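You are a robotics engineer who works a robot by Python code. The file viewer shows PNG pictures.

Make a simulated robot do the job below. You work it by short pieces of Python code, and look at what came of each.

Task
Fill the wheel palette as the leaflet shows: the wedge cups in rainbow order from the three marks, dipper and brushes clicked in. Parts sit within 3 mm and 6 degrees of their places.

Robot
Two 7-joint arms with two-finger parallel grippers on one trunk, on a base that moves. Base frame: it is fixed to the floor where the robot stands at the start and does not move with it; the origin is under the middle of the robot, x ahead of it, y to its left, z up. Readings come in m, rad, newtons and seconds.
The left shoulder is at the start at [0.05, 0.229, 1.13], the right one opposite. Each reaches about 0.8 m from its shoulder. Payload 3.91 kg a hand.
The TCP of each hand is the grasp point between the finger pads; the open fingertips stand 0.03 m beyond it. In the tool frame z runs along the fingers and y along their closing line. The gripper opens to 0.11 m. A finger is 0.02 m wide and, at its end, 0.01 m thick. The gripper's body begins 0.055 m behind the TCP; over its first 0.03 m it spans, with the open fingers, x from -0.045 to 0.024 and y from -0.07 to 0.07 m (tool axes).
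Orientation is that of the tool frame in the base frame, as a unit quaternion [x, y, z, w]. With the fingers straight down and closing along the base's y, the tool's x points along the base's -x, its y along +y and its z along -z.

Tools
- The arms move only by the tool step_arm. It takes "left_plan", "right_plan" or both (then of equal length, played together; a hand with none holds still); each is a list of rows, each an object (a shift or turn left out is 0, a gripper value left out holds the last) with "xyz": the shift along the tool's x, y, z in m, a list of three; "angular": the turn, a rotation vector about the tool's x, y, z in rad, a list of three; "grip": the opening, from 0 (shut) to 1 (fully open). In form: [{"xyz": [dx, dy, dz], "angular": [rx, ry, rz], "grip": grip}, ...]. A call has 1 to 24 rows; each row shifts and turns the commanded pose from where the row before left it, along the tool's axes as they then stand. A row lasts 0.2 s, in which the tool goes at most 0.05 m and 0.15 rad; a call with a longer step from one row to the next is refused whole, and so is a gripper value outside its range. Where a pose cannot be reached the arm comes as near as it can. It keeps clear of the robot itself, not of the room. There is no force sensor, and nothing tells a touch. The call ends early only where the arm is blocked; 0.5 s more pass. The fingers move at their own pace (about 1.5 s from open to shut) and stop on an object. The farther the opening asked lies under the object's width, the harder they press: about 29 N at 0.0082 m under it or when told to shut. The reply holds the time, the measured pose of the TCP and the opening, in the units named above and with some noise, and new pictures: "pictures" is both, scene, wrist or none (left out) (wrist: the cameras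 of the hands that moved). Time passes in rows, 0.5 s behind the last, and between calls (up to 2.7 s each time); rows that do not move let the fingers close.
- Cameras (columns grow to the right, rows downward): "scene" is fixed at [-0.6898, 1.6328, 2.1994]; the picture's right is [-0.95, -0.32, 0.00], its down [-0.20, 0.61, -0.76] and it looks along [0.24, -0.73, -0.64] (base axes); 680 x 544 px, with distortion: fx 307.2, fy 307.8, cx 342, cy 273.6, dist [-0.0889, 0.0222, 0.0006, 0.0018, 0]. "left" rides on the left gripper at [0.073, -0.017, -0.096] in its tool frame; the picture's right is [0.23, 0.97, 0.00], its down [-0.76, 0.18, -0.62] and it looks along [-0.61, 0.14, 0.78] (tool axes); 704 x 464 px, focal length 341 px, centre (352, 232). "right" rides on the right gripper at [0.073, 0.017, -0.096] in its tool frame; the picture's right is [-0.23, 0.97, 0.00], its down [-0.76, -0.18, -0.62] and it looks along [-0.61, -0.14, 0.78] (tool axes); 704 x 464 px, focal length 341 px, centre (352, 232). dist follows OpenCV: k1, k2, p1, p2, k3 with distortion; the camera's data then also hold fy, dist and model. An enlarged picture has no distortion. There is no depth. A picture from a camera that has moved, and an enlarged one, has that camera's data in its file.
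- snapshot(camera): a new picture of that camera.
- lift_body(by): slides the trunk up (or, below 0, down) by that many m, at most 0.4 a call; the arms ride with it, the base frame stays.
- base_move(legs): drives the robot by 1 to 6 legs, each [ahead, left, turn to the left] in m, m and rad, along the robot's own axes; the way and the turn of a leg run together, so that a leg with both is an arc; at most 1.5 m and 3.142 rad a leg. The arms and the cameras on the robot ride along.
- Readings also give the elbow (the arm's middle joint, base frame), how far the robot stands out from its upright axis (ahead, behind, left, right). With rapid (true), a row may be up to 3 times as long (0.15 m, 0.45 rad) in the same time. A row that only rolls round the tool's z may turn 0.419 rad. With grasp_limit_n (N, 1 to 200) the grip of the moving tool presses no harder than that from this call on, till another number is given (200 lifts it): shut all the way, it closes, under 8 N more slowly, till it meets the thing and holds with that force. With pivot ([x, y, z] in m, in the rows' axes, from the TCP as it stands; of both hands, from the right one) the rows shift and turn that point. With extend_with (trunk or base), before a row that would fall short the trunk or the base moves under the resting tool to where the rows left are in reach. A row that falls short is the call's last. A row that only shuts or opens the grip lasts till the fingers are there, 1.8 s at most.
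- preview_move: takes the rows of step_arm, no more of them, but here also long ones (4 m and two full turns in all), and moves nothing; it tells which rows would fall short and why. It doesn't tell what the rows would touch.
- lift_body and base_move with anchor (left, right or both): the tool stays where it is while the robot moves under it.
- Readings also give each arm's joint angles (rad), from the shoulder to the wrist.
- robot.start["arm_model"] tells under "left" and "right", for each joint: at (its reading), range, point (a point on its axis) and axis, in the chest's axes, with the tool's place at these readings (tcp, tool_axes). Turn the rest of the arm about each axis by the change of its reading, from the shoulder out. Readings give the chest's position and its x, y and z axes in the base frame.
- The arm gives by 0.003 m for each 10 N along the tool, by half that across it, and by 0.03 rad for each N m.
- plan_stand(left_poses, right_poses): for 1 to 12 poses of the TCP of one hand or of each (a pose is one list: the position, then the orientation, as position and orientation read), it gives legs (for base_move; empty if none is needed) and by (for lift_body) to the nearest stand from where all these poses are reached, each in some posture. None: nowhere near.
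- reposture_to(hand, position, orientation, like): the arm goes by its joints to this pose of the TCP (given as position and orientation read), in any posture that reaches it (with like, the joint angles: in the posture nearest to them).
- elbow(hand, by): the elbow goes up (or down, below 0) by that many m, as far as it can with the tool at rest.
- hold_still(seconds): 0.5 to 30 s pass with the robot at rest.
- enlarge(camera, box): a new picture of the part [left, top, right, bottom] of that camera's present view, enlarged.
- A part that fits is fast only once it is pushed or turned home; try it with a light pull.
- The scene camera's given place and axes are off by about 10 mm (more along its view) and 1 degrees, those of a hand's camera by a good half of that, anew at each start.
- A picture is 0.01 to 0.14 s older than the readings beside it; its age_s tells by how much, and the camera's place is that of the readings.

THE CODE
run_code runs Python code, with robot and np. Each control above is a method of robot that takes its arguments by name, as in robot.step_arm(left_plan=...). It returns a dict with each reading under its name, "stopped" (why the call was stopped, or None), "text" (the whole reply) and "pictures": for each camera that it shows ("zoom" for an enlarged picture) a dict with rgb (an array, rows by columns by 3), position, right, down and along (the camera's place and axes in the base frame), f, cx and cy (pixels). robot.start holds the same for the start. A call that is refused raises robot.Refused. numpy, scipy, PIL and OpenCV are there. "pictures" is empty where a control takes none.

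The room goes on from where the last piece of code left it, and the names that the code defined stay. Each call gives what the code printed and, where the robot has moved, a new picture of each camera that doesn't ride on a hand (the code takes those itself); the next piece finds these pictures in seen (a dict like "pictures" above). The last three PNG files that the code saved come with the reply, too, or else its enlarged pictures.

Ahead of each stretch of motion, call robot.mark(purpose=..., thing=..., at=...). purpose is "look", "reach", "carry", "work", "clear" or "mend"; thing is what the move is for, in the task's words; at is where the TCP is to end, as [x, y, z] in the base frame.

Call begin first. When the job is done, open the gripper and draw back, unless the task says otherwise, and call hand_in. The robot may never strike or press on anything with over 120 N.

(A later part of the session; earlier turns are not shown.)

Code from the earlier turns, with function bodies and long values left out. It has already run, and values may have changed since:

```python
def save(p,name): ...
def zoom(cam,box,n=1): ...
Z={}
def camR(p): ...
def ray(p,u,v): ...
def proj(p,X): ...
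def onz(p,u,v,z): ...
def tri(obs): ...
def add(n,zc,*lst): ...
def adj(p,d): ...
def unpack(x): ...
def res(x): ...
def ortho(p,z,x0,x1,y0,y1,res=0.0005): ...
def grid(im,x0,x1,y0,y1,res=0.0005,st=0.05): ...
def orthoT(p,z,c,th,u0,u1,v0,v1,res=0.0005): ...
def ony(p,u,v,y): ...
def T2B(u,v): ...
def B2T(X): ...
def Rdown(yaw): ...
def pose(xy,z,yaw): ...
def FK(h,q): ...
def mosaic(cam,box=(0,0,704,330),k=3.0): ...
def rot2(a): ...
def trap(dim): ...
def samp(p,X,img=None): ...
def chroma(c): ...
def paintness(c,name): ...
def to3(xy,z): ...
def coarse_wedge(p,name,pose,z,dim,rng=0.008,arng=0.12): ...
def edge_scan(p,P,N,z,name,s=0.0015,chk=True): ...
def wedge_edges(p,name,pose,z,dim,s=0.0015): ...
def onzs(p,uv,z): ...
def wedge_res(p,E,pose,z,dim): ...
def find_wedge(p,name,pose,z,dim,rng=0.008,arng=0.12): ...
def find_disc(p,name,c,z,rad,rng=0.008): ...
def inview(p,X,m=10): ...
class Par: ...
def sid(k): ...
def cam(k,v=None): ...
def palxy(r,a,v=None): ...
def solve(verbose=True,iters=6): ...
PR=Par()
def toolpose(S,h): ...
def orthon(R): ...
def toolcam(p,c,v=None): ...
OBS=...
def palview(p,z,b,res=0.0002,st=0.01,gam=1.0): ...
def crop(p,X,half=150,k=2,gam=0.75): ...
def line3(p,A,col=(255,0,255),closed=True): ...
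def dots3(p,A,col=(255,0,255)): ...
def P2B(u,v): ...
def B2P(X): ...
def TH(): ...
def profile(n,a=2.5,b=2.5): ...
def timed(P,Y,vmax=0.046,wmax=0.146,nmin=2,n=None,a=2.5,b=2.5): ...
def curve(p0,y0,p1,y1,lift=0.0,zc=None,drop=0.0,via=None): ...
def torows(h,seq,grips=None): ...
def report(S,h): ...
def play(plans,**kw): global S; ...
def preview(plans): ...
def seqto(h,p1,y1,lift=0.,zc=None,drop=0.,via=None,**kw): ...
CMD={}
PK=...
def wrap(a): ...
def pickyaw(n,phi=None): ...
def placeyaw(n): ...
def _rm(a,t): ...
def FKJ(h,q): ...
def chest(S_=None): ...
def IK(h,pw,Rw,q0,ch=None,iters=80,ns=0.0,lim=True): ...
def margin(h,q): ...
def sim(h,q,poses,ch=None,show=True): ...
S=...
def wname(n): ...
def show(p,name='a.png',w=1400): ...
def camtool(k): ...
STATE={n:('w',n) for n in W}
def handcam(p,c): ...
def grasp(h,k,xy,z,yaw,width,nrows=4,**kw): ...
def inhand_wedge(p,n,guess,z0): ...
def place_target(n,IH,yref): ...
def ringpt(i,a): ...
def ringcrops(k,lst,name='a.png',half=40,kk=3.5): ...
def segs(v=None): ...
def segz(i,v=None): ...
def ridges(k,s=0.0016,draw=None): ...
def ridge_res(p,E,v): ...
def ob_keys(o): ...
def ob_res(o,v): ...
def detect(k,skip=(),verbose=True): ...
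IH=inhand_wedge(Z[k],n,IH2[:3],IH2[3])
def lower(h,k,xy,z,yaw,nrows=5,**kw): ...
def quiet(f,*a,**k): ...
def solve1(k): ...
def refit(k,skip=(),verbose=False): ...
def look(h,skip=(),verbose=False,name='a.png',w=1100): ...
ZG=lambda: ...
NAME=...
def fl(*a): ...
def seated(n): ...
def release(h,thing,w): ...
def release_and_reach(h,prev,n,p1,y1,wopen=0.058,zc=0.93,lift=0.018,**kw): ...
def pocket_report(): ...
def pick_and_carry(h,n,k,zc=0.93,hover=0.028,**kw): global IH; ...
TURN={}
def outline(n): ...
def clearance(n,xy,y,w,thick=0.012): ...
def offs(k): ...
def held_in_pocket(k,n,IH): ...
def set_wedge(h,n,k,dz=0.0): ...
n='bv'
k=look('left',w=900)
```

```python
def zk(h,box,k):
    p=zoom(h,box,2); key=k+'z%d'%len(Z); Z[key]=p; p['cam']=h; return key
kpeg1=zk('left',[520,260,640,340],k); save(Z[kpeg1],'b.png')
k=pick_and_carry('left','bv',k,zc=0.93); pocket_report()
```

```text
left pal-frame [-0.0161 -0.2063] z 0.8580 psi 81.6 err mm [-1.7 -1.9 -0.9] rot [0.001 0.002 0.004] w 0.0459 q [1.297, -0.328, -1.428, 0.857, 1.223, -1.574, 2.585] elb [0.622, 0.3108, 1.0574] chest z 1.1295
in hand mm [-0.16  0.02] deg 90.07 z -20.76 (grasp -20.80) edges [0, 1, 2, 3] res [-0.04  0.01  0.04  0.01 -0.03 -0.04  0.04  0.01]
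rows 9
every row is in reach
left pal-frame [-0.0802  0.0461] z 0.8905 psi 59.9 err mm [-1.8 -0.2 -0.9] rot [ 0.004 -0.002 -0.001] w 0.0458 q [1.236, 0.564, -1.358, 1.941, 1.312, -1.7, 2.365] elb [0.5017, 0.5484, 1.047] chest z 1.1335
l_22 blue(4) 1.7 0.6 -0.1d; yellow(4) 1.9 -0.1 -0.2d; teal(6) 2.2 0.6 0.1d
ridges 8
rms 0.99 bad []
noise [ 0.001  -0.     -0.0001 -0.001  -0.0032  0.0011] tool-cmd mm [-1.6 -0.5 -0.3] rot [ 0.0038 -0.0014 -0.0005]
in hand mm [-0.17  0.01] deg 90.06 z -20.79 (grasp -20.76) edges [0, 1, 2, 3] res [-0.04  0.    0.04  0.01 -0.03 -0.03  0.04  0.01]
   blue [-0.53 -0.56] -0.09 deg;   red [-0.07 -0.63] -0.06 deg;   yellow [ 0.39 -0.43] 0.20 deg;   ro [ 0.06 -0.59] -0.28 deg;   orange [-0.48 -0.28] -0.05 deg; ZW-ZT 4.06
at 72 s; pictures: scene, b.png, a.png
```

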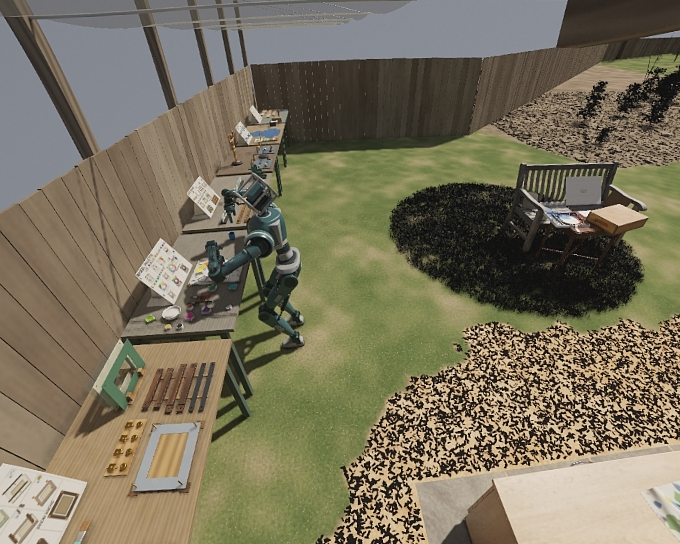

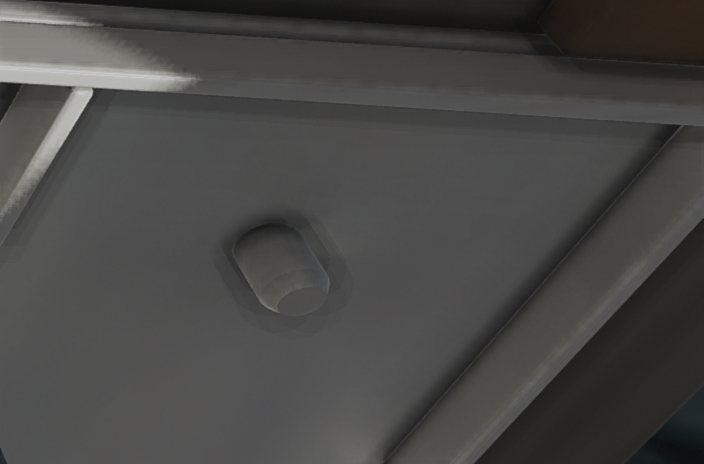

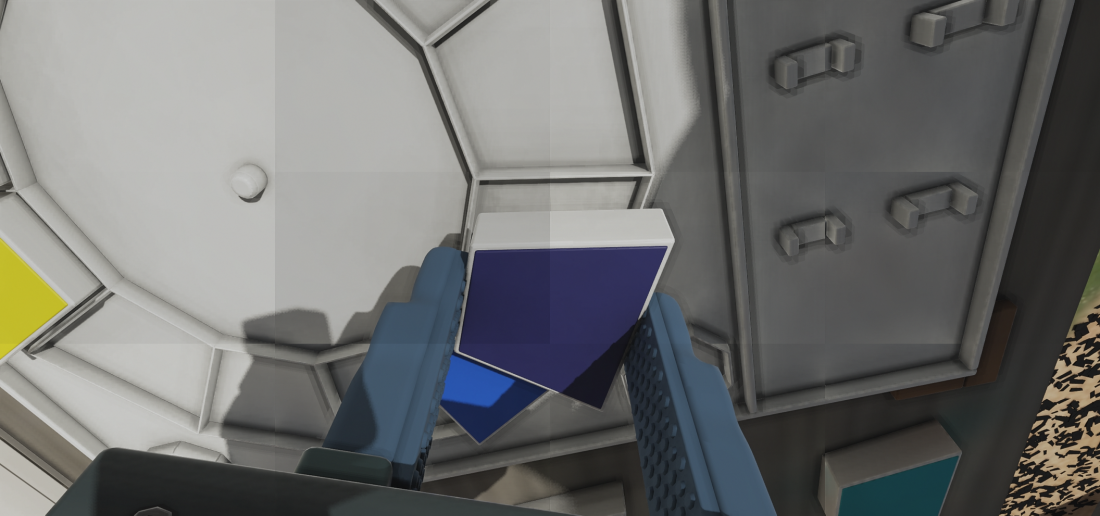

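```python
kclip1=zk('left',[480,0,670,180],k); save(Z[kclip1],'c.png')
k=set_wedge('left','bv',k)
n='violet'
release_and_reach('left','bv',n,np.r_[PR[n][:2],ZG()+0.03],pickyaw(n),zc=0.93); seated('bv')
k=look('left',w=900)
```

```text
offset [-0.8 -0.3  0.2] [ 0.0019 -0.0007 -0.0002] shift [  0.8   0.3 -28.2]
left pal-frame [-0.078   0.0456] z 0.8633 psi 60.0 err mm [-0.3  0.   0. ] rot [ 0.003 -0.003 -0.001] w 0.0458 q [1.189, 0.562, -1.388, 1.915, 1.255, -1.655, 2.346] elb [0.4973, 0.5437, 1.038] chest z 1.1335
l_23 blue(6) 0.5 1.2 -0.2d
ridges 8
rms 0.99 bad []
noise [ 0.0003 -0.0007  0.0001 -0.0006 -0.0017  0.002 ] tool-cmd mm [-0.9  0.   0.5] rot [ 0.0026 -0.003   0.0001]
in hand mm [-0.16  0.01] deg 90.06 z -20.80 (grasp -20.79) edges [0, 1, 2, 3] res [-0.04  0.    0.04  0.02 -0.03 -0.04  0.04  0.01]
cup - pocket (radial, tangential) mm [ 0.06 -0.32] z-ZT 4.32 deg 0.03
rows 12
every row is in reach
left pal-frame [-0.0629  0.4084] z 0.8879 psi 69.2 err mm [ 1.4 -1.6 -1.5] rot [-0.001  0.001 -0.005] w 0.0577 q [1.131, 1.358, -1.227, 1.674, 1.477, -1.496, 1.497] elb [0.2726, 0.6152, 1.105] chest z 1.1341
l_24 violet(8) -0.6 -0.2 0.0d; rv(4) -0.7 -0.3 0.0d; grey(49) -0.8 -0.4; sienna(72) -0.6 -0.1
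ridges 0
rms 0.98 bad []
noise [-0.0003 -0.      0.0001  0.0002  0.0015 -0.0001] tool-cmd mm [ 0.5 -1.2  0.4] rot [-0.0038  0.0024 -0.0057]
at 77 s; pictures: scene, c.png, b.png, a.png
```

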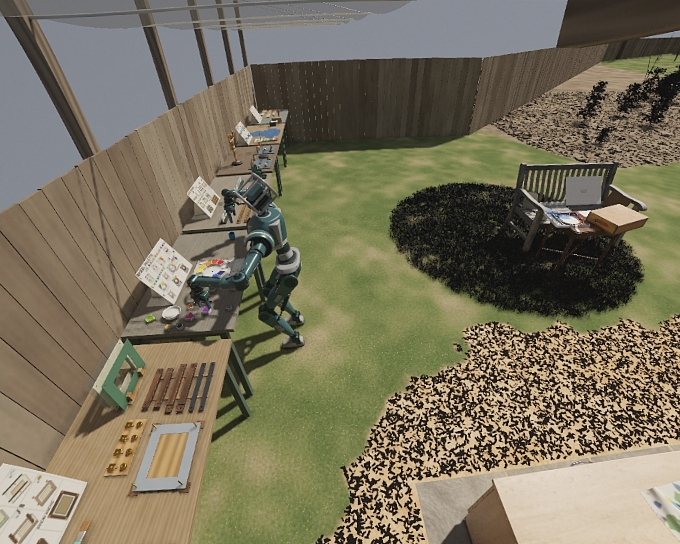

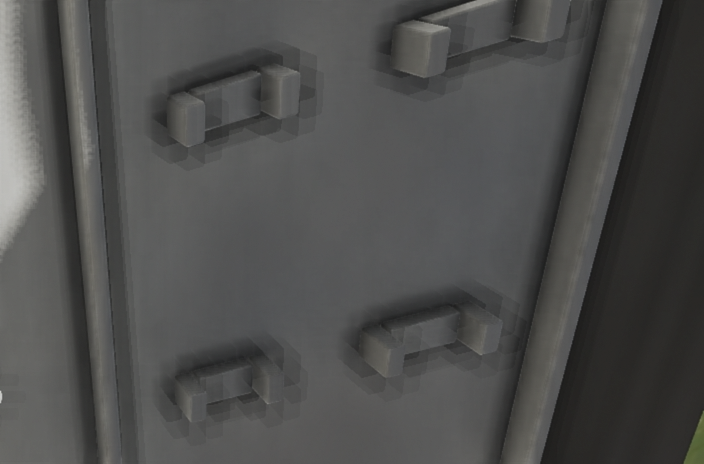

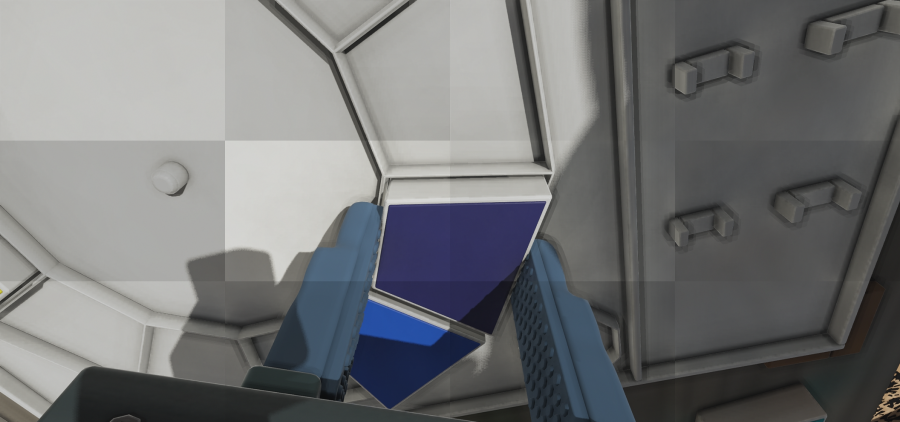

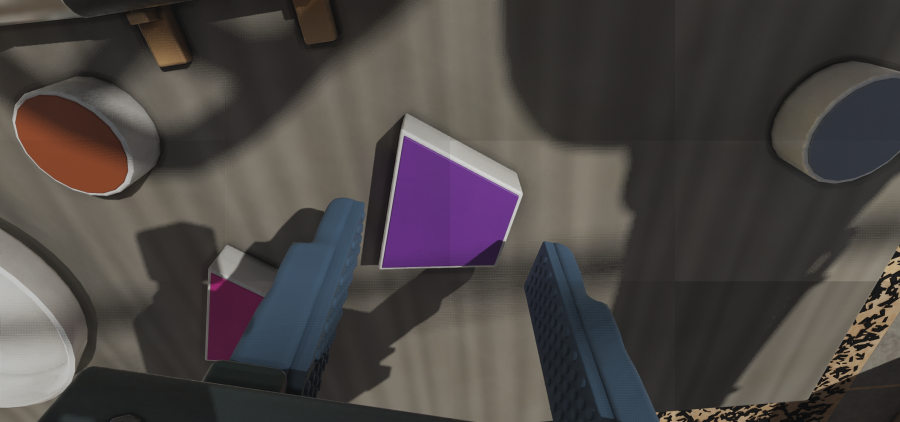

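```python
k=pick_and_carry('left','violet',k,zc=0.94); pocket_report()
```

```text
left pal-frame [-0.0639  0.4116] z 0.8586 psi 69.4 err mm [-0.6  0.3 -0.3] rot [ 0.    -0.003  0.   ] w 0.0459 q [1.073, 1.349, -1.25, 1.655, 1.452, -1.41, 1.499] elb [0.2765, 0.609, 1.0981] chest z 1.1341
in hand mm [-0.57  0.01] deg -90.18 z -20.97 (grasp -20.80) edges [0, 1, 2, 3] res [ 0.   -0.06 -0.    0.1  -0.03 -0.06  0.03  0.04]
rows 22
every row is in reach
left pal-frame [-0.0915 -0.0009] z 0.8908 psi -89.8 err mm [-0.5 -0.6 -0.8] rot [ 0.004 -0.005 -0.005] w 0.0358 q [1.279, 0.433, -1.422, 1.908, 1.323, -1.681, -0.138] elb [0.5343, 0.5194, 1.0528] chest z 1.1338
l_25 blue(6) -1.2 -0.3 0.1d; red(4) -1.4 -1.3 -0.0d; yellow(8) -0.7 -0.5 0.2d; ro(4) -0.9 -0.9 0.2d; orange(6) -1.0 -0.9 -0.0d; bv(8) -1.4 -0.3 -0.2d; yo(8) -0.5 -1.1 -0.2d
ridges 14
rms 0.98 bad []
noise [ 0.0014  0.0003  0.001  -0.0008 -0.0008  0.0009] tool-cmd mm [-1.4 -0.1 -0.3] rot [ 0.004  -0.0025 -0.0034]
Traceback (most recent call last):
  File "code50", line 2, in <module>
    k=pick_and_carry('left','violet',k,zc=0.94); pocket_report()
TypeError: cannot unpack non-iterable NoneType object
at 83 s; pictures: scene, a.png
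```

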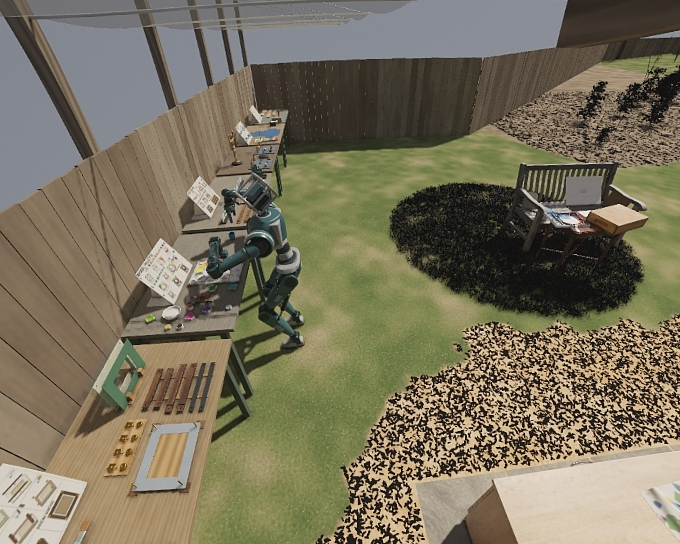

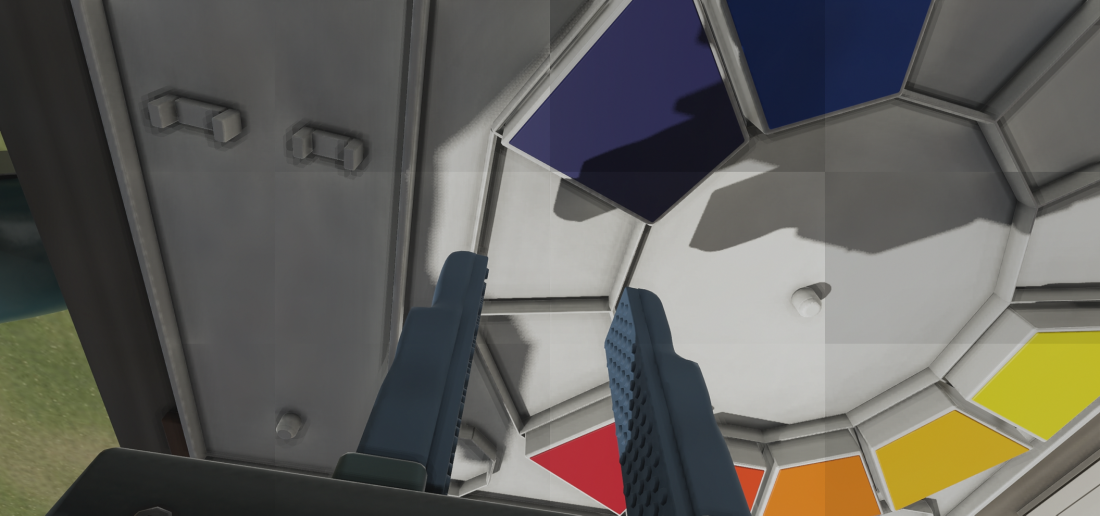

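```python
Z['s_v']=zoom('scene',[160,270,245,335],3); save(Z['s_v'],'a.png')
Z['s_v2']=zoom('scene',[180,288,230,325],3); save(Z['s_v2'],'b.png')
```

```text
at 83 s; pictures: a.png, b.png
```

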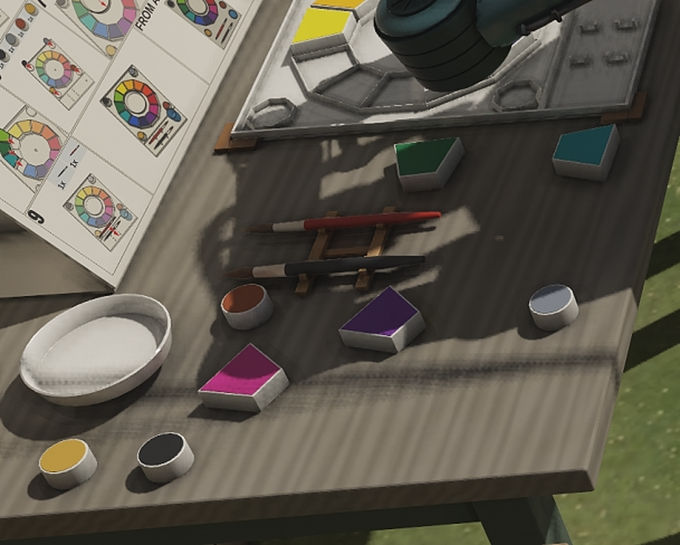

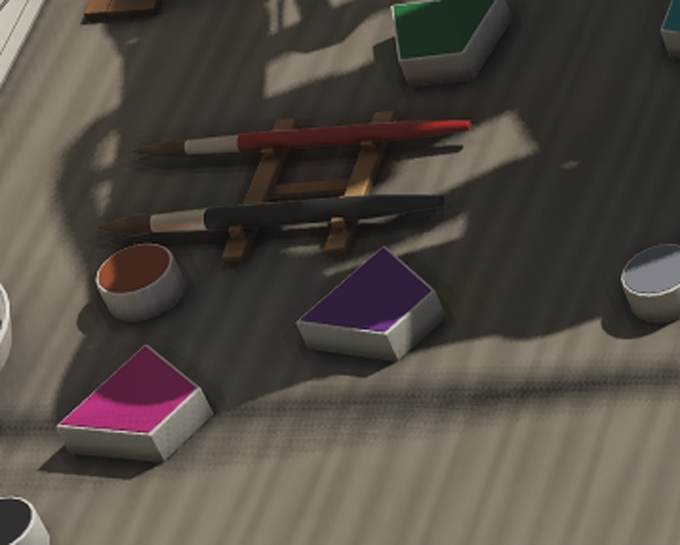

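```python
# tie the scene camera to the fit with the untouched cups, then fit the violet one
for kk,ns in [('s_v',['green','teal','rv']),('s_v2',['rv'])]:
    for n in ns:
        f=find_wedge(cam(kk),n,PR[n],PR['ZT'][0],PR['dim'],rng=0.012)
        print(kk,n,None if f is None else (f[0]-PR[n],len(f[1])))
p=cam('s_v2'); uv=np.array([onz(p,*q,PR['ZT'][0])[:2] for q in [(297,321),(384,247),(390,332),(435,289)]])
print([np.linalg.norm(uv[i]-uv[j]) for i,j in [(0,1),(2,3),(0,2),(1,3)]])
d=uv[:2].mean(0)-uv[2:].mean(0); g=np.r_[uv.mean(0),np.arctan2(d[1],d[0])]; print(g,PR['violet'],g-PR['violet'],np.degrees(g[2]-TH()))
uv=np.array([onz(p,*q,PR['ZT'][0])[:2] for q in [(58,425),(147,346),(152,433),(199,391)]]); d=uv[:2].mean(0)-uv[2:].mean(0); g2=np.r_[uv.mean(0),np.arctan2(d[1],d[0])]; print('rv',g2-PR['rv'])
```

```text
s_v green None
s_v teal (array([0.004 , 0.0031, 0.0052]), 8)
s_v rv (array([ 0.0073,  0.0009, -0.0038]), 8)
s_v2 rv (array([ 0.0071,  0.0011, -0.006 ]), 8)
[np.float64(0.05528690709729149), np.float64(0.03075775580838254), np.float64(0.049015101593426494), np.float64(0.04579579583045008)]
[ 0.5733  0.6563 -0.1089] [0.5675 0.6658 0.0449] [ 0.0058 -0.0095 -0.1539] -29.608173817513574
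rv [ 0.0058  0.0015 -0.0077]
at 83 s; pictures: none, as the robot has not moved
```

```python
n='violet'
new=g-(g2-PR['rv'])
OBS[:]=[(o[0],o[1],'violet@old',o[3]) if o[2]=='violet' else o for o in OBS]; PR.add('violet@old',PR['violet'].copy()); PR.v['violet']=new.copy(); STATE[n]=('w',n)
ZG=lambda: PR['ZT'][0]+0.0192
robot.mark(purpose='mend',thing=NAME[n],at=fl(new[:2],ZG()))
seq=seqto('left',np.r_[new[:2],ZG()+0.03],pickyaw(n),zc=0.92); print(len(seq))
r=preview({'left':(seq,)})
play({'left':(seq,{0:0.06})})
k=look('left',w=1100)
```

```text
20
every row is in reach
left pal-frame [-0.0698  0.3999] z 0.8879 psi 60.8 err mm [-1.6 -1.2  0.1] rot [-0.003  0.003 -0.001] w 0.0598 q [1.084, 1.368, -1.178, 1.721, 1.468, -1.503, 1.389] elb [0.2723, 0.6118, 1.1017] chest z 1.1325
l_26 violet(8) 0.8 1.0 -2.3d; grey(53) 0.3 1.0; sienna(72) 0.0 0.6
ridges 0
rms 0.97 bad []
noise [ 0.0004 -0.0003 -0.0006 -0.0014  0.      0.0013] tool-cmd mm [-1.8 -1.   0.3] rot [-0.0056  0.0026 -0.0021]
at 88 s; pictures: scene, a.png
```

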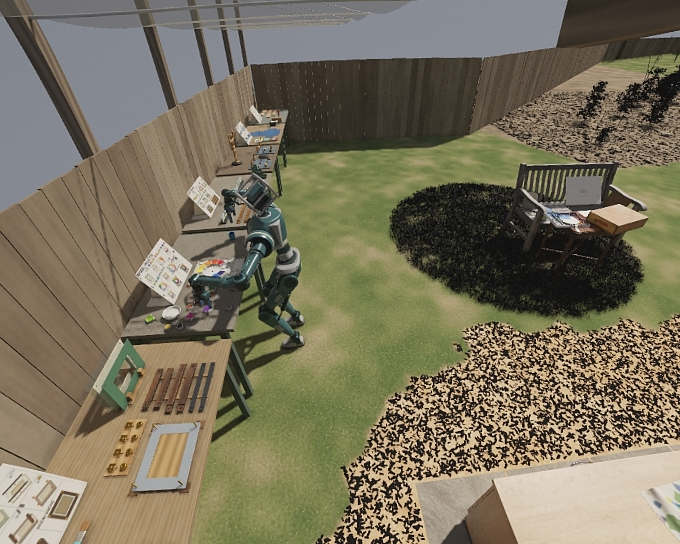

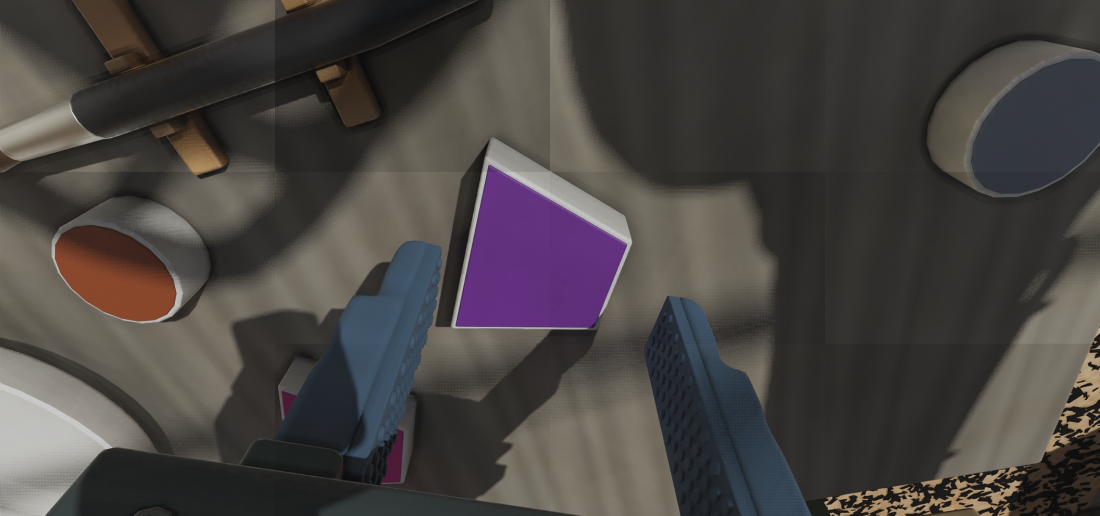

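```python
def pick_and_carry(h,n,k,zc=0.93,hover=0.028,**kw):
    global IH
    y=pickyaw(n); grasp(h,k,PR[n][:2],ZG(),y,0.030)
    w=S[h+'_grip_width']
    if not 0.042<w<0.048: raise RuntimeError('bad grip %s'%w)
    p=mosaic(h,box=(200,60,500,280),k=3); show(p,'c.png',700); IH=inhand_wedge(p,n,np.r_[0,0,wrap(PR[n][2]-y)],PR['ZT'][0]-ZG())
    STATE[n]=(None,None)
    xy,y=place_target(n,IH,CMD[h]['y']+TURN.get(n,wrap(TH()+np.radians(PK[n])-PR[n][2]))); zp=PR['ZW'][0]-IH[3]
    robot.mark(purpose='carry',thing=NAME[n],at=fl(xy,zp))
    seq=seqto(h,np.r_[xy,zp+hover],y,lift=0.015,zc=zc,**kw); print('rows',len(seq))
    r=preview({h:(seq,)})
    if 'every row is in reach' not in r['text']: raise RuntimeError('not in reach')
    play({h:(seq,)})
    if not 0.042<S[h+'_grip_width']<0.048: raise RuntimeError('lost')
    k=look(h); IH=inhand_wedge(Z[k],n,IH[:3],IH[3]); return k
k=pick_and_carry('left','violet',k,zc=0.935); pocket_report()
```

```text
left pal-frame [-0.0676  0.4006] z 0.8571 psi 58.7 err mm [-1.2 -0.4 -0.2] rot [-0.003  0.003 -0.001] w 0.0458 q [1.082, 1.346, -1.267, 1.686, 1.447, -1.414, 1.347] elb [0.2757, 0.6138, 1.0978] chest z 1.1341
in hand mm [-0.12  0.01] deg -89.86 z -18.67 (grasp -19.20) edges [0, 1, 2, 3] res [-0.05 -0.03  0.12  0.06 -0.1  -0.09  0.08  0.08]
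rows 21
every row is in reach
left pal-frame [-0.0913  0.0006] z 0.8903 psi -90.1 err mm [-0.7  0.4  0.9] rot [-0.004  0.001 -0.001] w 0.0457 q [1.278, 0.438, -1.419, 1.906, 1.328, -1.676, -0.148] elb [0.5311, 0.5244, 1.0513] chest z 1.1325
l_27 blue(6) -0.7 -0.6 -0.3d; red(6) -1.5 -0.2 -0.3d; yellow(8) -1.6 -1.2 -0.2d; orange(6) -1.8 -0.8 -0.4d; bv(8) -0.8 -0.4 -0.2d; yo(8) -1.8 -1.0 -0.2d
ridges 13
rms 0.96 bad []
noise [ 0.0006  0.0004 -0.0006  0.0006 -0.0017  0.0029] tool-cmd mm [-0.7  1.   1. ] rot [-0.0047 -0.0002  0.0011]
in hand mm [-0.17 -0.02] deg -89.84 z -18.58 (grasp -18.67) edges [0, 1, 2, 3] res [-0.07 -0.02  0.12  0.04 -0.1  -0.09  0.08  0.07]
   blue [-0.62 -0.57] 0.01 deg;   red [ 0.03 -0.6 ] -0.02 deg;   yellow [ 0.35 -0.49] 0.23 deg;   ro [ 0.12 -0.62] -0.24 deg;   orange [-0.47 -0.41] -0.05 deg;   bv [-0.13 -0.11] -0.08 deg;   yo [ 0.03 -0.51] -0.19 deg; ZW-ZT 4.14
at 94 s; pictures: scene, c.png, a.png
```

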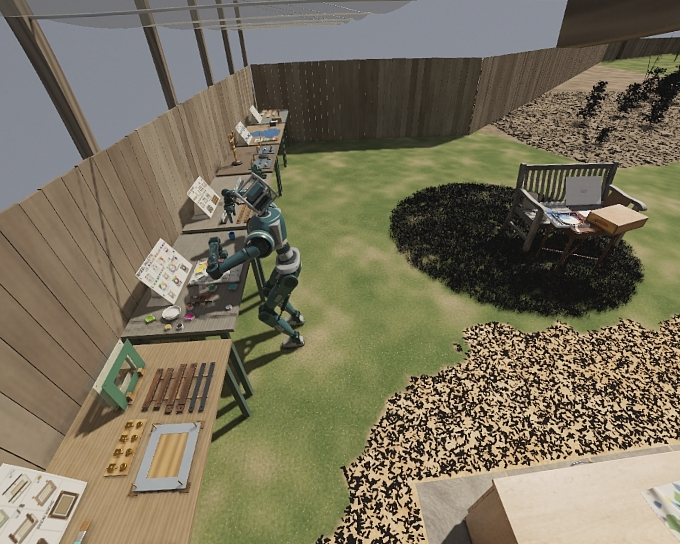

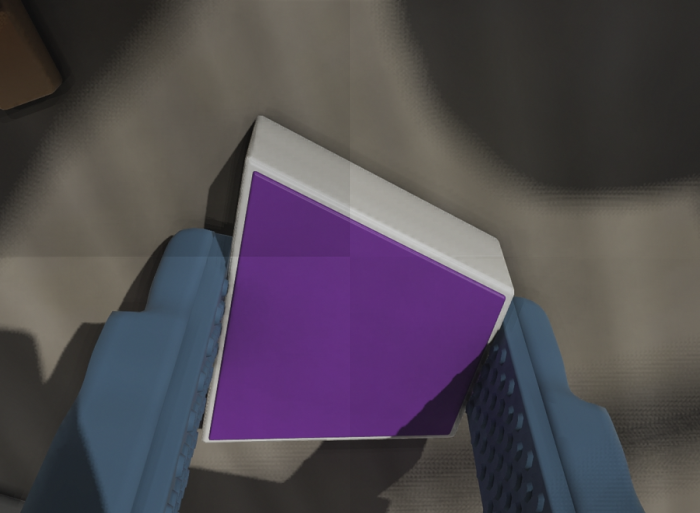

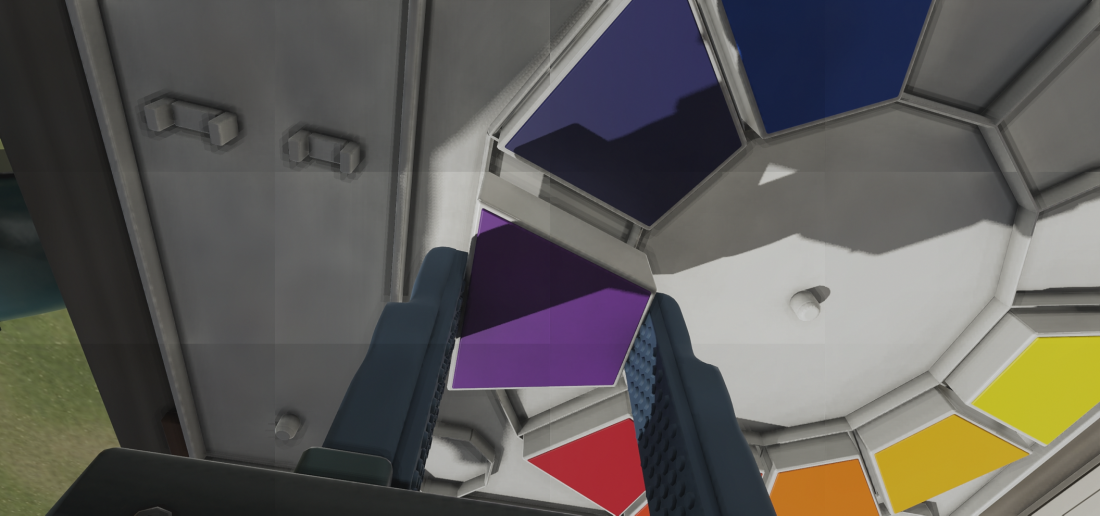

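```python
kpeg2=zk('left',[140,235,230,300],k); kclip2=zk('left',[80,50,250,120],k)
k=set_wedge('left','violet',k)
n='rv'
release_and_reach('left','violet',n,np.r_[PR[n][:2],ZG()+0.03],pickyaw(n),zc=0.935); seated('violet')
k=look('left',w=900)
```

```text
offset [-0.4  0.5  0.8] [-0.0023 -0.0001  0.0006] shift [  0.4  -0.5 -28.8]
left pal-frame [-0.0917 -0.001 ] z 0.8613 psi -90.2 err mm [-0.9 -0.6  0.8] rot [-0.003 -0.001  0.001] w 0.0457 q [1.23, 0.435, -1.456, 1.883, 1.267, -1.63, -0.161] elb [0.5252, 0.5185, 1.0362] chest z 1.1325
l_28 blue(6) 0.0 -1.5 -0.0d; yellow(4) 0.3 -1.8 -0.2d; bv(8) -0.2 -1.6 -0.1d; yo(4) 0.2 -1.9 0.1d
ridges 7
rms 0.96 bad []
noise [ 0.0011 -0.0011 -0.0003  0.0007 -0.0007  0.0011] tool-cmd mm [-0.9  0.8  1.1] rot [-0.0041 -0.0026  0.0032]
in hand mm [-0.16  0.01] deg -89.83 z -18.59 (grasp -18.58) edges [0, 1, 2, 3] res [-0.08 -0.02  0.12  0.05 -0.12 -0.09  0.08  0.07]
cup - pocket (radial, tangential) mm [ 0.22 -0.46] z-ZT 4.36 deg 0.17
rows 22
every row is in reach
left pal-frame [0.0297 0.4543] z 0.8895 psi 62.0 err mm [ 0.7 -0.9  1.7] rot [-0.007  0.002  0.001] w 0.0578 q [1.237, 1.059, -1.201, 1.114, 1.396, -1.571, 1.1] elb [0.3659, 0.6085, 1.0843] chest z 1.1317
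l_29 rv(8) -0.1 0.9 -0.1d; black(71) -0.1 0.4
ridges 0
rms 0.95 bad []
noise [-0.     -0.0003 -0.0011 -0.0005 -0.0001  0.0004] tool-cmd mm [-1.3 -1.2  1.3] rot [-0.0038  0.0016  0.0004]
at 100 s; pictures: scene, b.png, a.png
```

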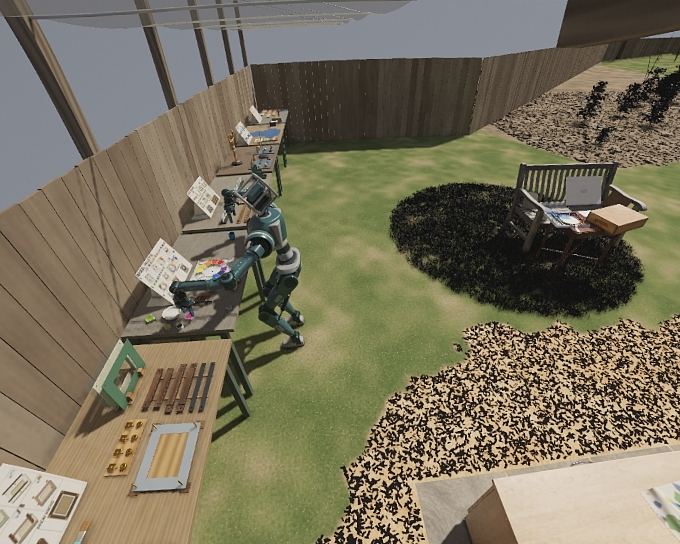

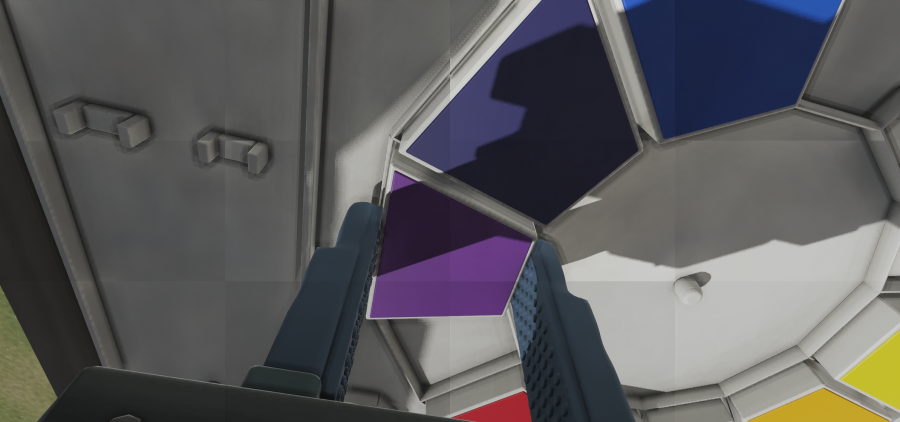

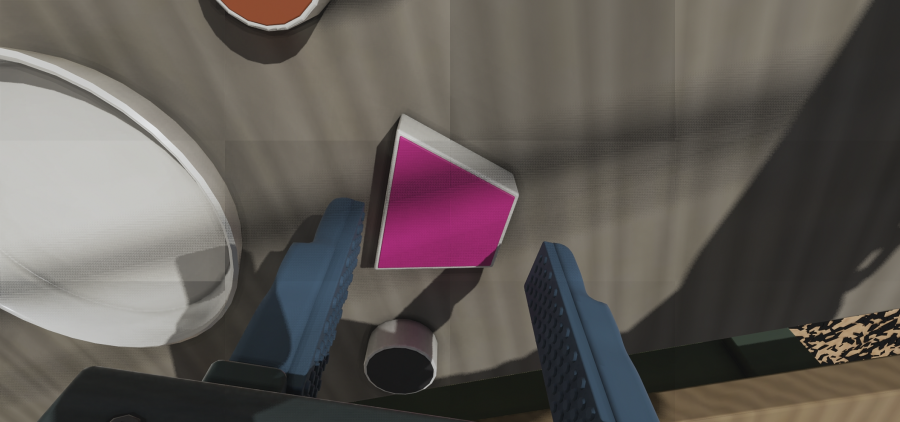

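```python
kdish1=k
k=pick_and_carry('left','rv',k,zc=0.94); pocket_report()
```

```text
left pal-frame [0.0297 0.4549] z 0.8568 psi 61.9 err mm [-0.1 -1.  -0. ] rot [-0.003  0.003 -0.001] w 0.0459 q [1.18, 1.035, -1.204, 1.073, 1.388, -1.503, 1.082] elb [0.3701, 0.6074, 1.0717] chest z 1.1317
in hand mm [ 0.36 -0.02] deg -89.93 z -18.25 (grasp -19.20) edges [0, 1, 2, 3] res [-0.04 -0.03  0.08  0.08 -0.09 -0.09  0.08  0.08]
rows 18
every row is in reach
left pal-frame [-0.0802 -0.0474] z 0.8872 psi -60.1 err mm [-0.4 -2.7 -1.8] rot [ 0.001 -0.003 -0.   ] w 0.0458 q [1.283, 0.279, -1.422, 1.761, 1.309, -1.686, 0.391] elb [0.5625, 0.4862, 1.049] chest z 1.1322
l_30 blue(6) -0.1 0.1 -0.1d; red(6) -0.5 -0.1 -0.2d; yellow(8) 0.2 -0.3 -0.3d; ro(6) -0.5 -0.2 0.0d; bv(6) -0.3 0.1 -0.1d; violet(8) -0.8 0.0 -0.1d; yo(6) -0.2 -0.4 -0.1d
ridges 13
rms 0.97 bad []
noise [ 0.0004  0.0004  0.0002 -0.0002  0.0003  0.003 ] tool-cmd mm [-1.  -1.4 -0.7] rot [ 0.001  -0.0018  0.0011]
in hand mm [0.19 0.05] deg -89.93 z -18.01 (grasp -18.25) edges [0, 1, 3] res [-0.01  0.01  0.02 -0.02 -0.01  0.01]
   blue [-0.59 -0.61] 0.03 deg;   red [ 0.04 -0.59] -0.02 deg;   yellow [ 0.37 -0.5 ] 0.16 deg;   ro [ 0.16 -0.6 ] -0.14 deg;   orange [-0.44 -0.41] -0.06 deg;   bv [-0.1  -0.18] -0.08 deg;   violet [ 0.31 -0.14] 0.06 deg;   yo [ 0.03 -0.53] -0.13 deg; ZW-ZT 4.15
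at 106 s; pictures: scene, c.png, a.png
```

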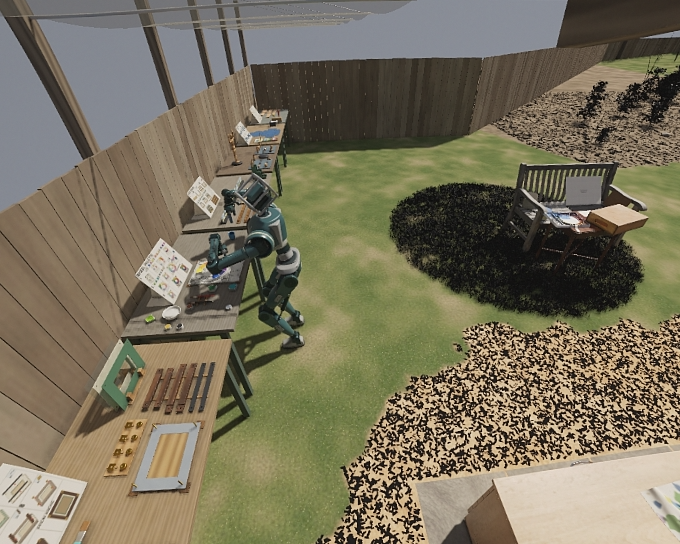

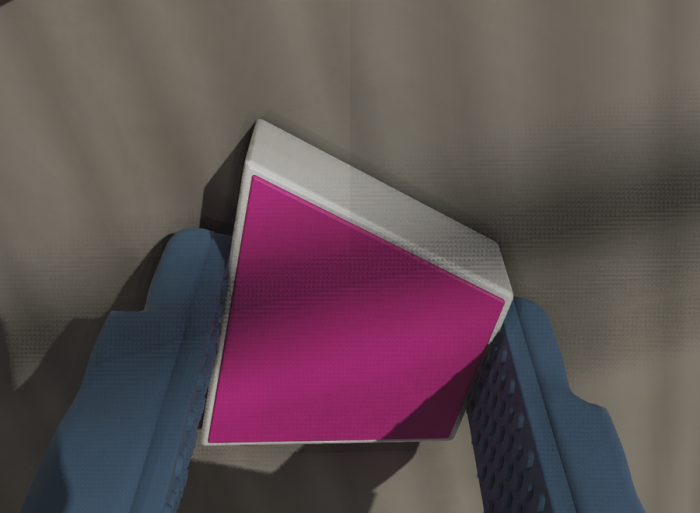

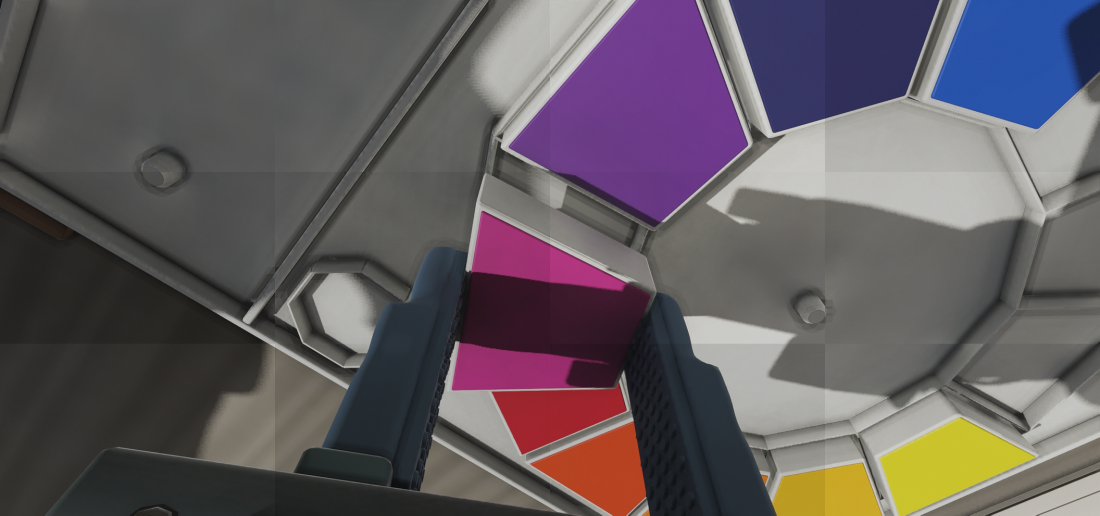

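```python
kpeg3=zk('left',[60,75,150,140],k); kcp3=zk('left',[475,165,565,230],k)
k=set_wedge('left','rv',k,dz=0.0003)
n='teal'
release_and_reach('left','rv',n,np.r_[PR[n][:2],ZG()+0.03],pickyaw(n),zc=0.925); seated('rv')
k=look('left',w=900)
```

```text
offset [-0.5 -0.7 -0. ] [ 0.0005 -0.0009  0.0005] shift [  0.5   0.5 -27.9]
left pal-frame [-0.0783 -0.0446] z 0.8606 psi -60.1 err mm [-0.3  0.1 -0.5] rot [-0.001 -0.002  0.003] w 0.0458 q [1.243, 0.286, -1.468, 1.738, 1.26, -1.628, 0.372] elb [0.5611, 0.4829, 1.0389] chest z 1.1353
l_31 red(8) -0.3 -0.1 -0.1d; yellow(4) -0.6 -0.9 -0.1d; bv(6) 0.1 -0.1 -0.1d; violet(8) 0.1 -0.1 -0.1d
ridges 8
rms 0.97 bad []
noise [-0.0001 -0.0001 -0.0003  0.0014 -0.0018  0.0006] tool-cmd mm [-1.   0.1  0.3] rot [ 0.0011 -0.0031  0.0022]
in hand mm [0.38 0.01] deg -89.92 z -18.28 (grasp -18.01) edges [0, 1, 2, 3] res [-0.05 -0.04  0.09  0.05 -0.11 -0.09  0.06  0.08]
cup - pocket (radial, tangential) mm [-0.34 -0.68] z-ZT 4.51 deg 0.11
rows 10
every row is in reach
left pal-frame [-0.1936  0.2026] z 0.8862 psi -93.1 err mm [-1.4 -0.9 -1.6] rot [-0.005  0.003 -0.   ] w 0.0578 q [1.143, 1.272, -1.368, 2.442, 1.34, -1.529, -0.473] elb [0.2991, 0.6138, 1.0929] chest z 1.1352
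l_32 green(8) -0.3 0.1 0.0d; teal(8) -0.8 -0.3 0.0d
ridges 2
rms 0.96 bad []
noise [ 0.001   0.0001  0.0007 -0.0002  0.0013 -0.0002] tool-cmd mm [-1.2 -0.4 -0.6] rot [-0.0062  0.0023 -0.0019]
at 110 s; pictures: scene, b.png, a.png
```

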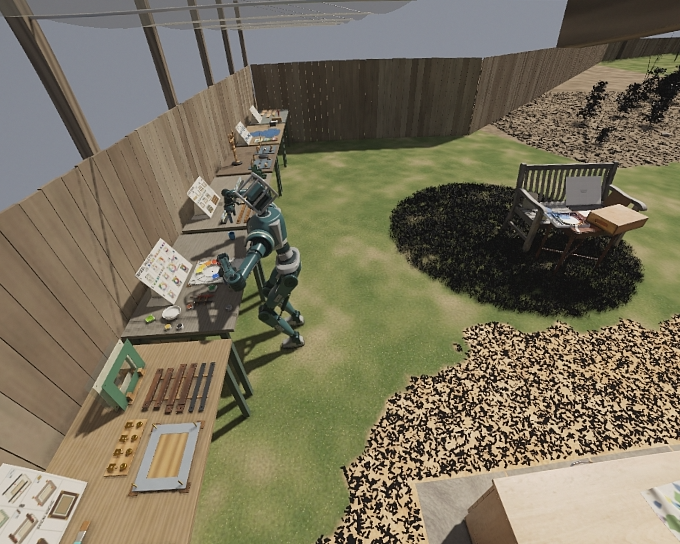

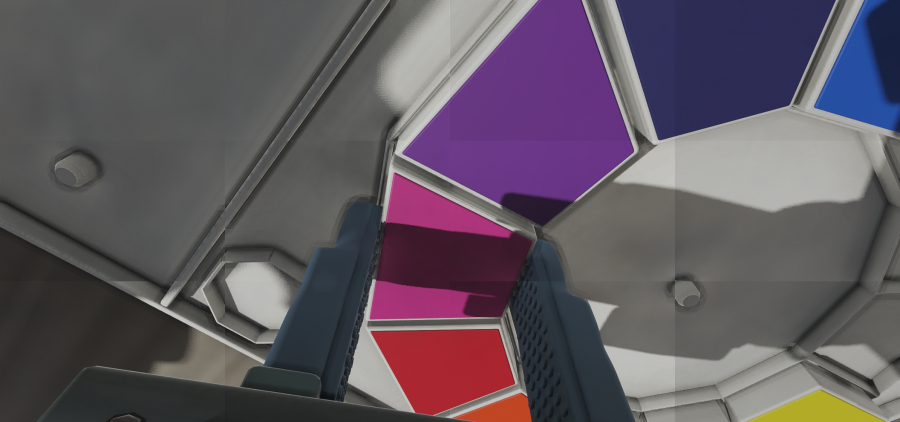

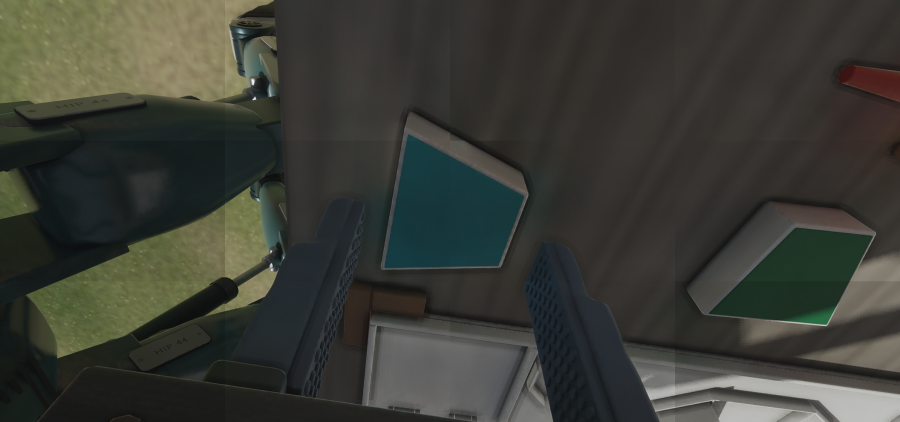

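```python
kleg=k
k=pick_and_carry('left','teal',k,zc=0.925); pocket_report()
```

```text
left pal-frame [-0.1923  0.2022] z 0.8567 psi -93.1 err mm [-0.7 -0.9 -1.1] rot [-0.003  0.002  0.001] w 0.0457 q [1.075, 1.258, -1.414, 2.41, 1.239, -1.471, -0.476] elb [0.2976, 0.6115, 1.0842] chest z 1.1352
in hand mm [ 0.86 -0.02] deg -90.01 z -18.97 (grasp -19.20) edges [0, 1, 2, 3] res [ 0.02 -0.06  0.01  0.05 -0.06 -0.    0.02  0.03]
rows 13
every row is in reach
left pal-frame [-0.0012  0.0899] z 0.8891 psi -180.0 err mm [-1.5 -1.6 -0.6] rot [ 0.002 -0.002 -0.001] w 0.0298 q [1.344, 0.599, -1.447, 1.656, 1.381, -1.583, -2.107] elb [0.4985, 0.5545, 1.0767] chest z 1.1369
Traceback (most recent call last):
  File "code58", line 3, in <module>
    k=pick_and_carry('left','teal',k,zc=0.925); pocket_report()
  File "code54", line 15, in pick_and_carry
    if not 0.042<S[h+'_grip_width']<0.048: raise RuntimeError('lost')
                                           ^^^^^^^^^^^^^^^^^^^^^^^^^^
RuntimeError: lost
at 115 s; pictures: scene, c.png
```

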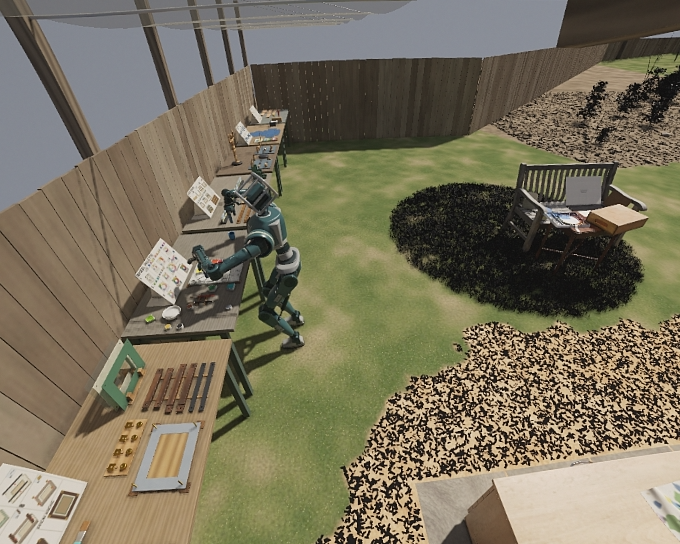

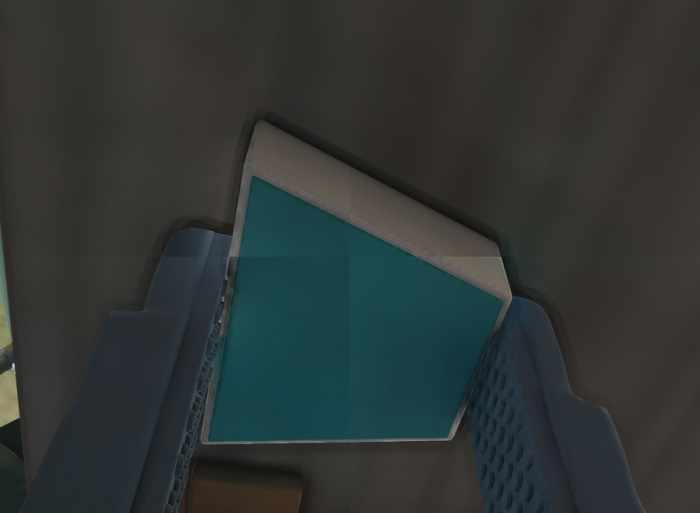

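```python
Z['s_t']=zoom('scene',[190,255,255,310],3); save(Z['s_t'],'b.png')
k=look('left',w=1100)
```

```text
l_33 blue(6) 0.5 1.5 -0.3d; red(4) -0.0 1.9 -0.2d; yellow(6) 0.3 1.1 -0.1d; ro(6) 0.0 1.7 0.0d; green(8) 1.0 1.7 0.0d
ridges 13
rms 0.98 bad []
noise [ 0.0002  0.0007  0.0005  0.002  -0.0034  0.0016] tool-cmd mm [-1.4 -0.2 -0.9] rot [ 0.0008 -0.001  -0.0003]
at 115 s; pictures: b.png, a.png
```

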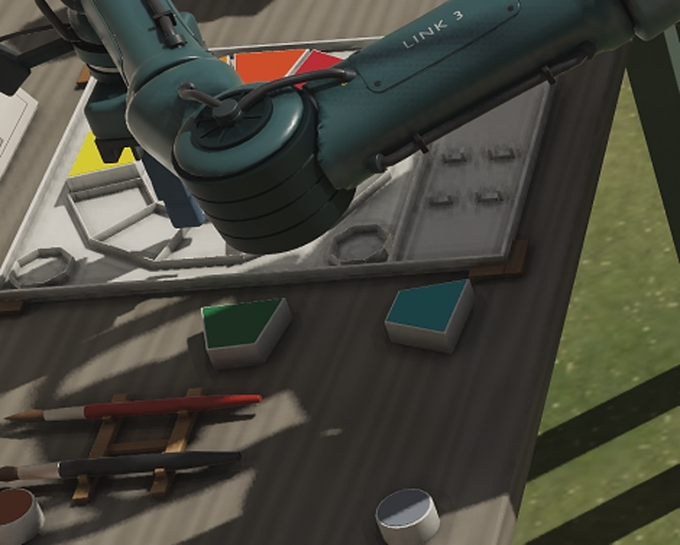

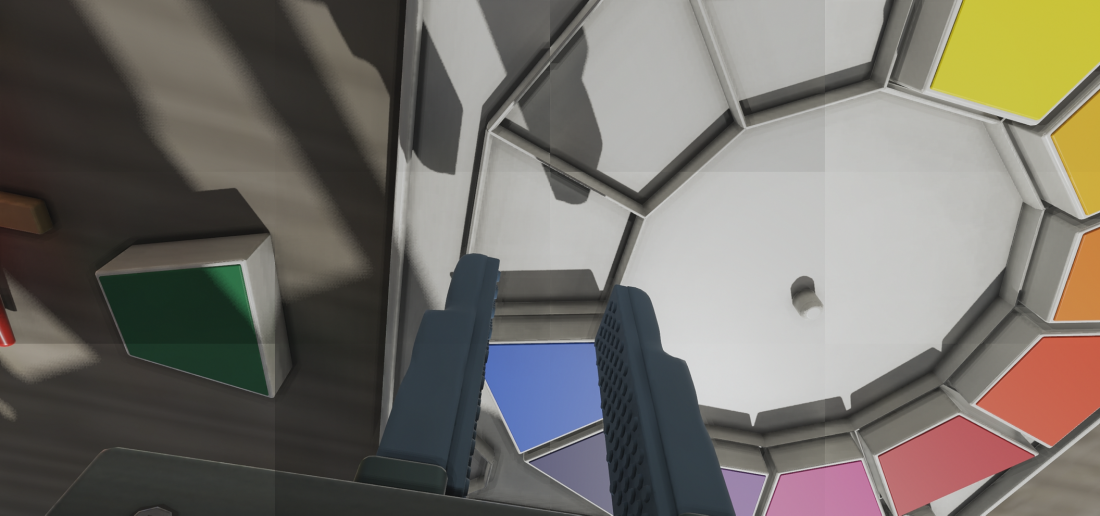

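```python
f0=find_wedge(cam('s_v'),'teal',PR['teal'],PR['ZT'][0],PR['dim'],rng=0.012)
p=cam('s_t'); uv=np.array([onz(p,*q,PR['ZT'][0])[:2] for q in [(467,279),(443,334),(398,291),(385,320)]]); d=uv[:2].mean(0)-uv[2:].mean(0); g=np.r_[uv.mean(0),np.arctan2(d[1],d[0])]
f1=find_wedge(p,'teal',g,PR['ZT'][0],PR['dim'],rng=0.005)
print(f0[0],g,f1[0],len(f1[1])); d=f1[0]-f0[0]; d[2]=wrap(d[2]); print('moved',rot2(TH()).T@d[:2],np.degrees(d[2]))
seq=timed(*curve(np.r_[P2B(-.1923,.2022),.857],0,np.r_[P2B(0,.09),.889],np.radians(-87),0.015,0.925))
for q,y in seq[:7]: print(B2P(q)-[-.1923,.2022],round(q[2]-.857,4),round(np.degrees(y),1))
```

```text
[0.5361 0.4273 3.4975] [ 0.5522  0.4283 -2.8735] [ 0.5519  0.428  -2.8412] 8
moved [ 0.0147 -0.0056] -3.177060086151897
[-0.  0.] 0.0144 0.0
[ 0.0111 -0.0065] 0.0348 -5.0
[ 0.0292 -0.017 ] 0.0447 -13.2
[ 0.0473 -0.0276] 0.0504 -21.4
[ 0.0655 -0.0382] 0.0539 -29.6
[ 0.0836 -0.0488] 0.0561 -37.8
[ 0.1017 -0.0594] 0.0571 -46.0
at 115 s; pictures: none, as the robot has not moved
```

```python
n='teal'
new=PR['teal']+d
OBS[:]=[(o[0],o[1],'teal@old',o[3]) if o[2]=='teal' else o for o in OBS]; PR.add('teal@old',PR['teal'].copy()); PR.v['teal']=new.copy(); STATE[n]=('w',n)
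robot.mark(purpose='mend',thing=NAME[n],at=fl(new[:2],ZG()))
seq=seqto('left',np.r_[new[:2],ZG()+0.03],pickyaw(n),zc=0.905); print(len(seq))
r=preview({'left':(seq,)})
play({'left':(seq,{0:0.06})})
k=look('left',w=900)
```

```text
12
every row is in reach
left pal-frame [-0.1798  0.1972] z 0.8873 psi -96.3 err mm [-2.4 -1.  -0.4] rot [ 0.002 -0.001  0.001] w 0.0598 q [1.148, 1.223, -1.337, 2.405, 1.351, -1.566, -0.52] elb [0.3105, 0.6161, 1.0862] chest z 1.1301
l_34 green(8) -1.4 0.5 0.1d; teal(8) -0.3 1.2 0.4d
ridges 2
rms 0.97 bad []
noise [-0.0001  0.0009 -0.0008  0.0012  0.0008 -0.0001] tool-cmd mm [-2.1 -0.8 -0.2] rot [ 0.0038 -0.0004  0.0031]
at 118 s; pictures: scene, a.png
```

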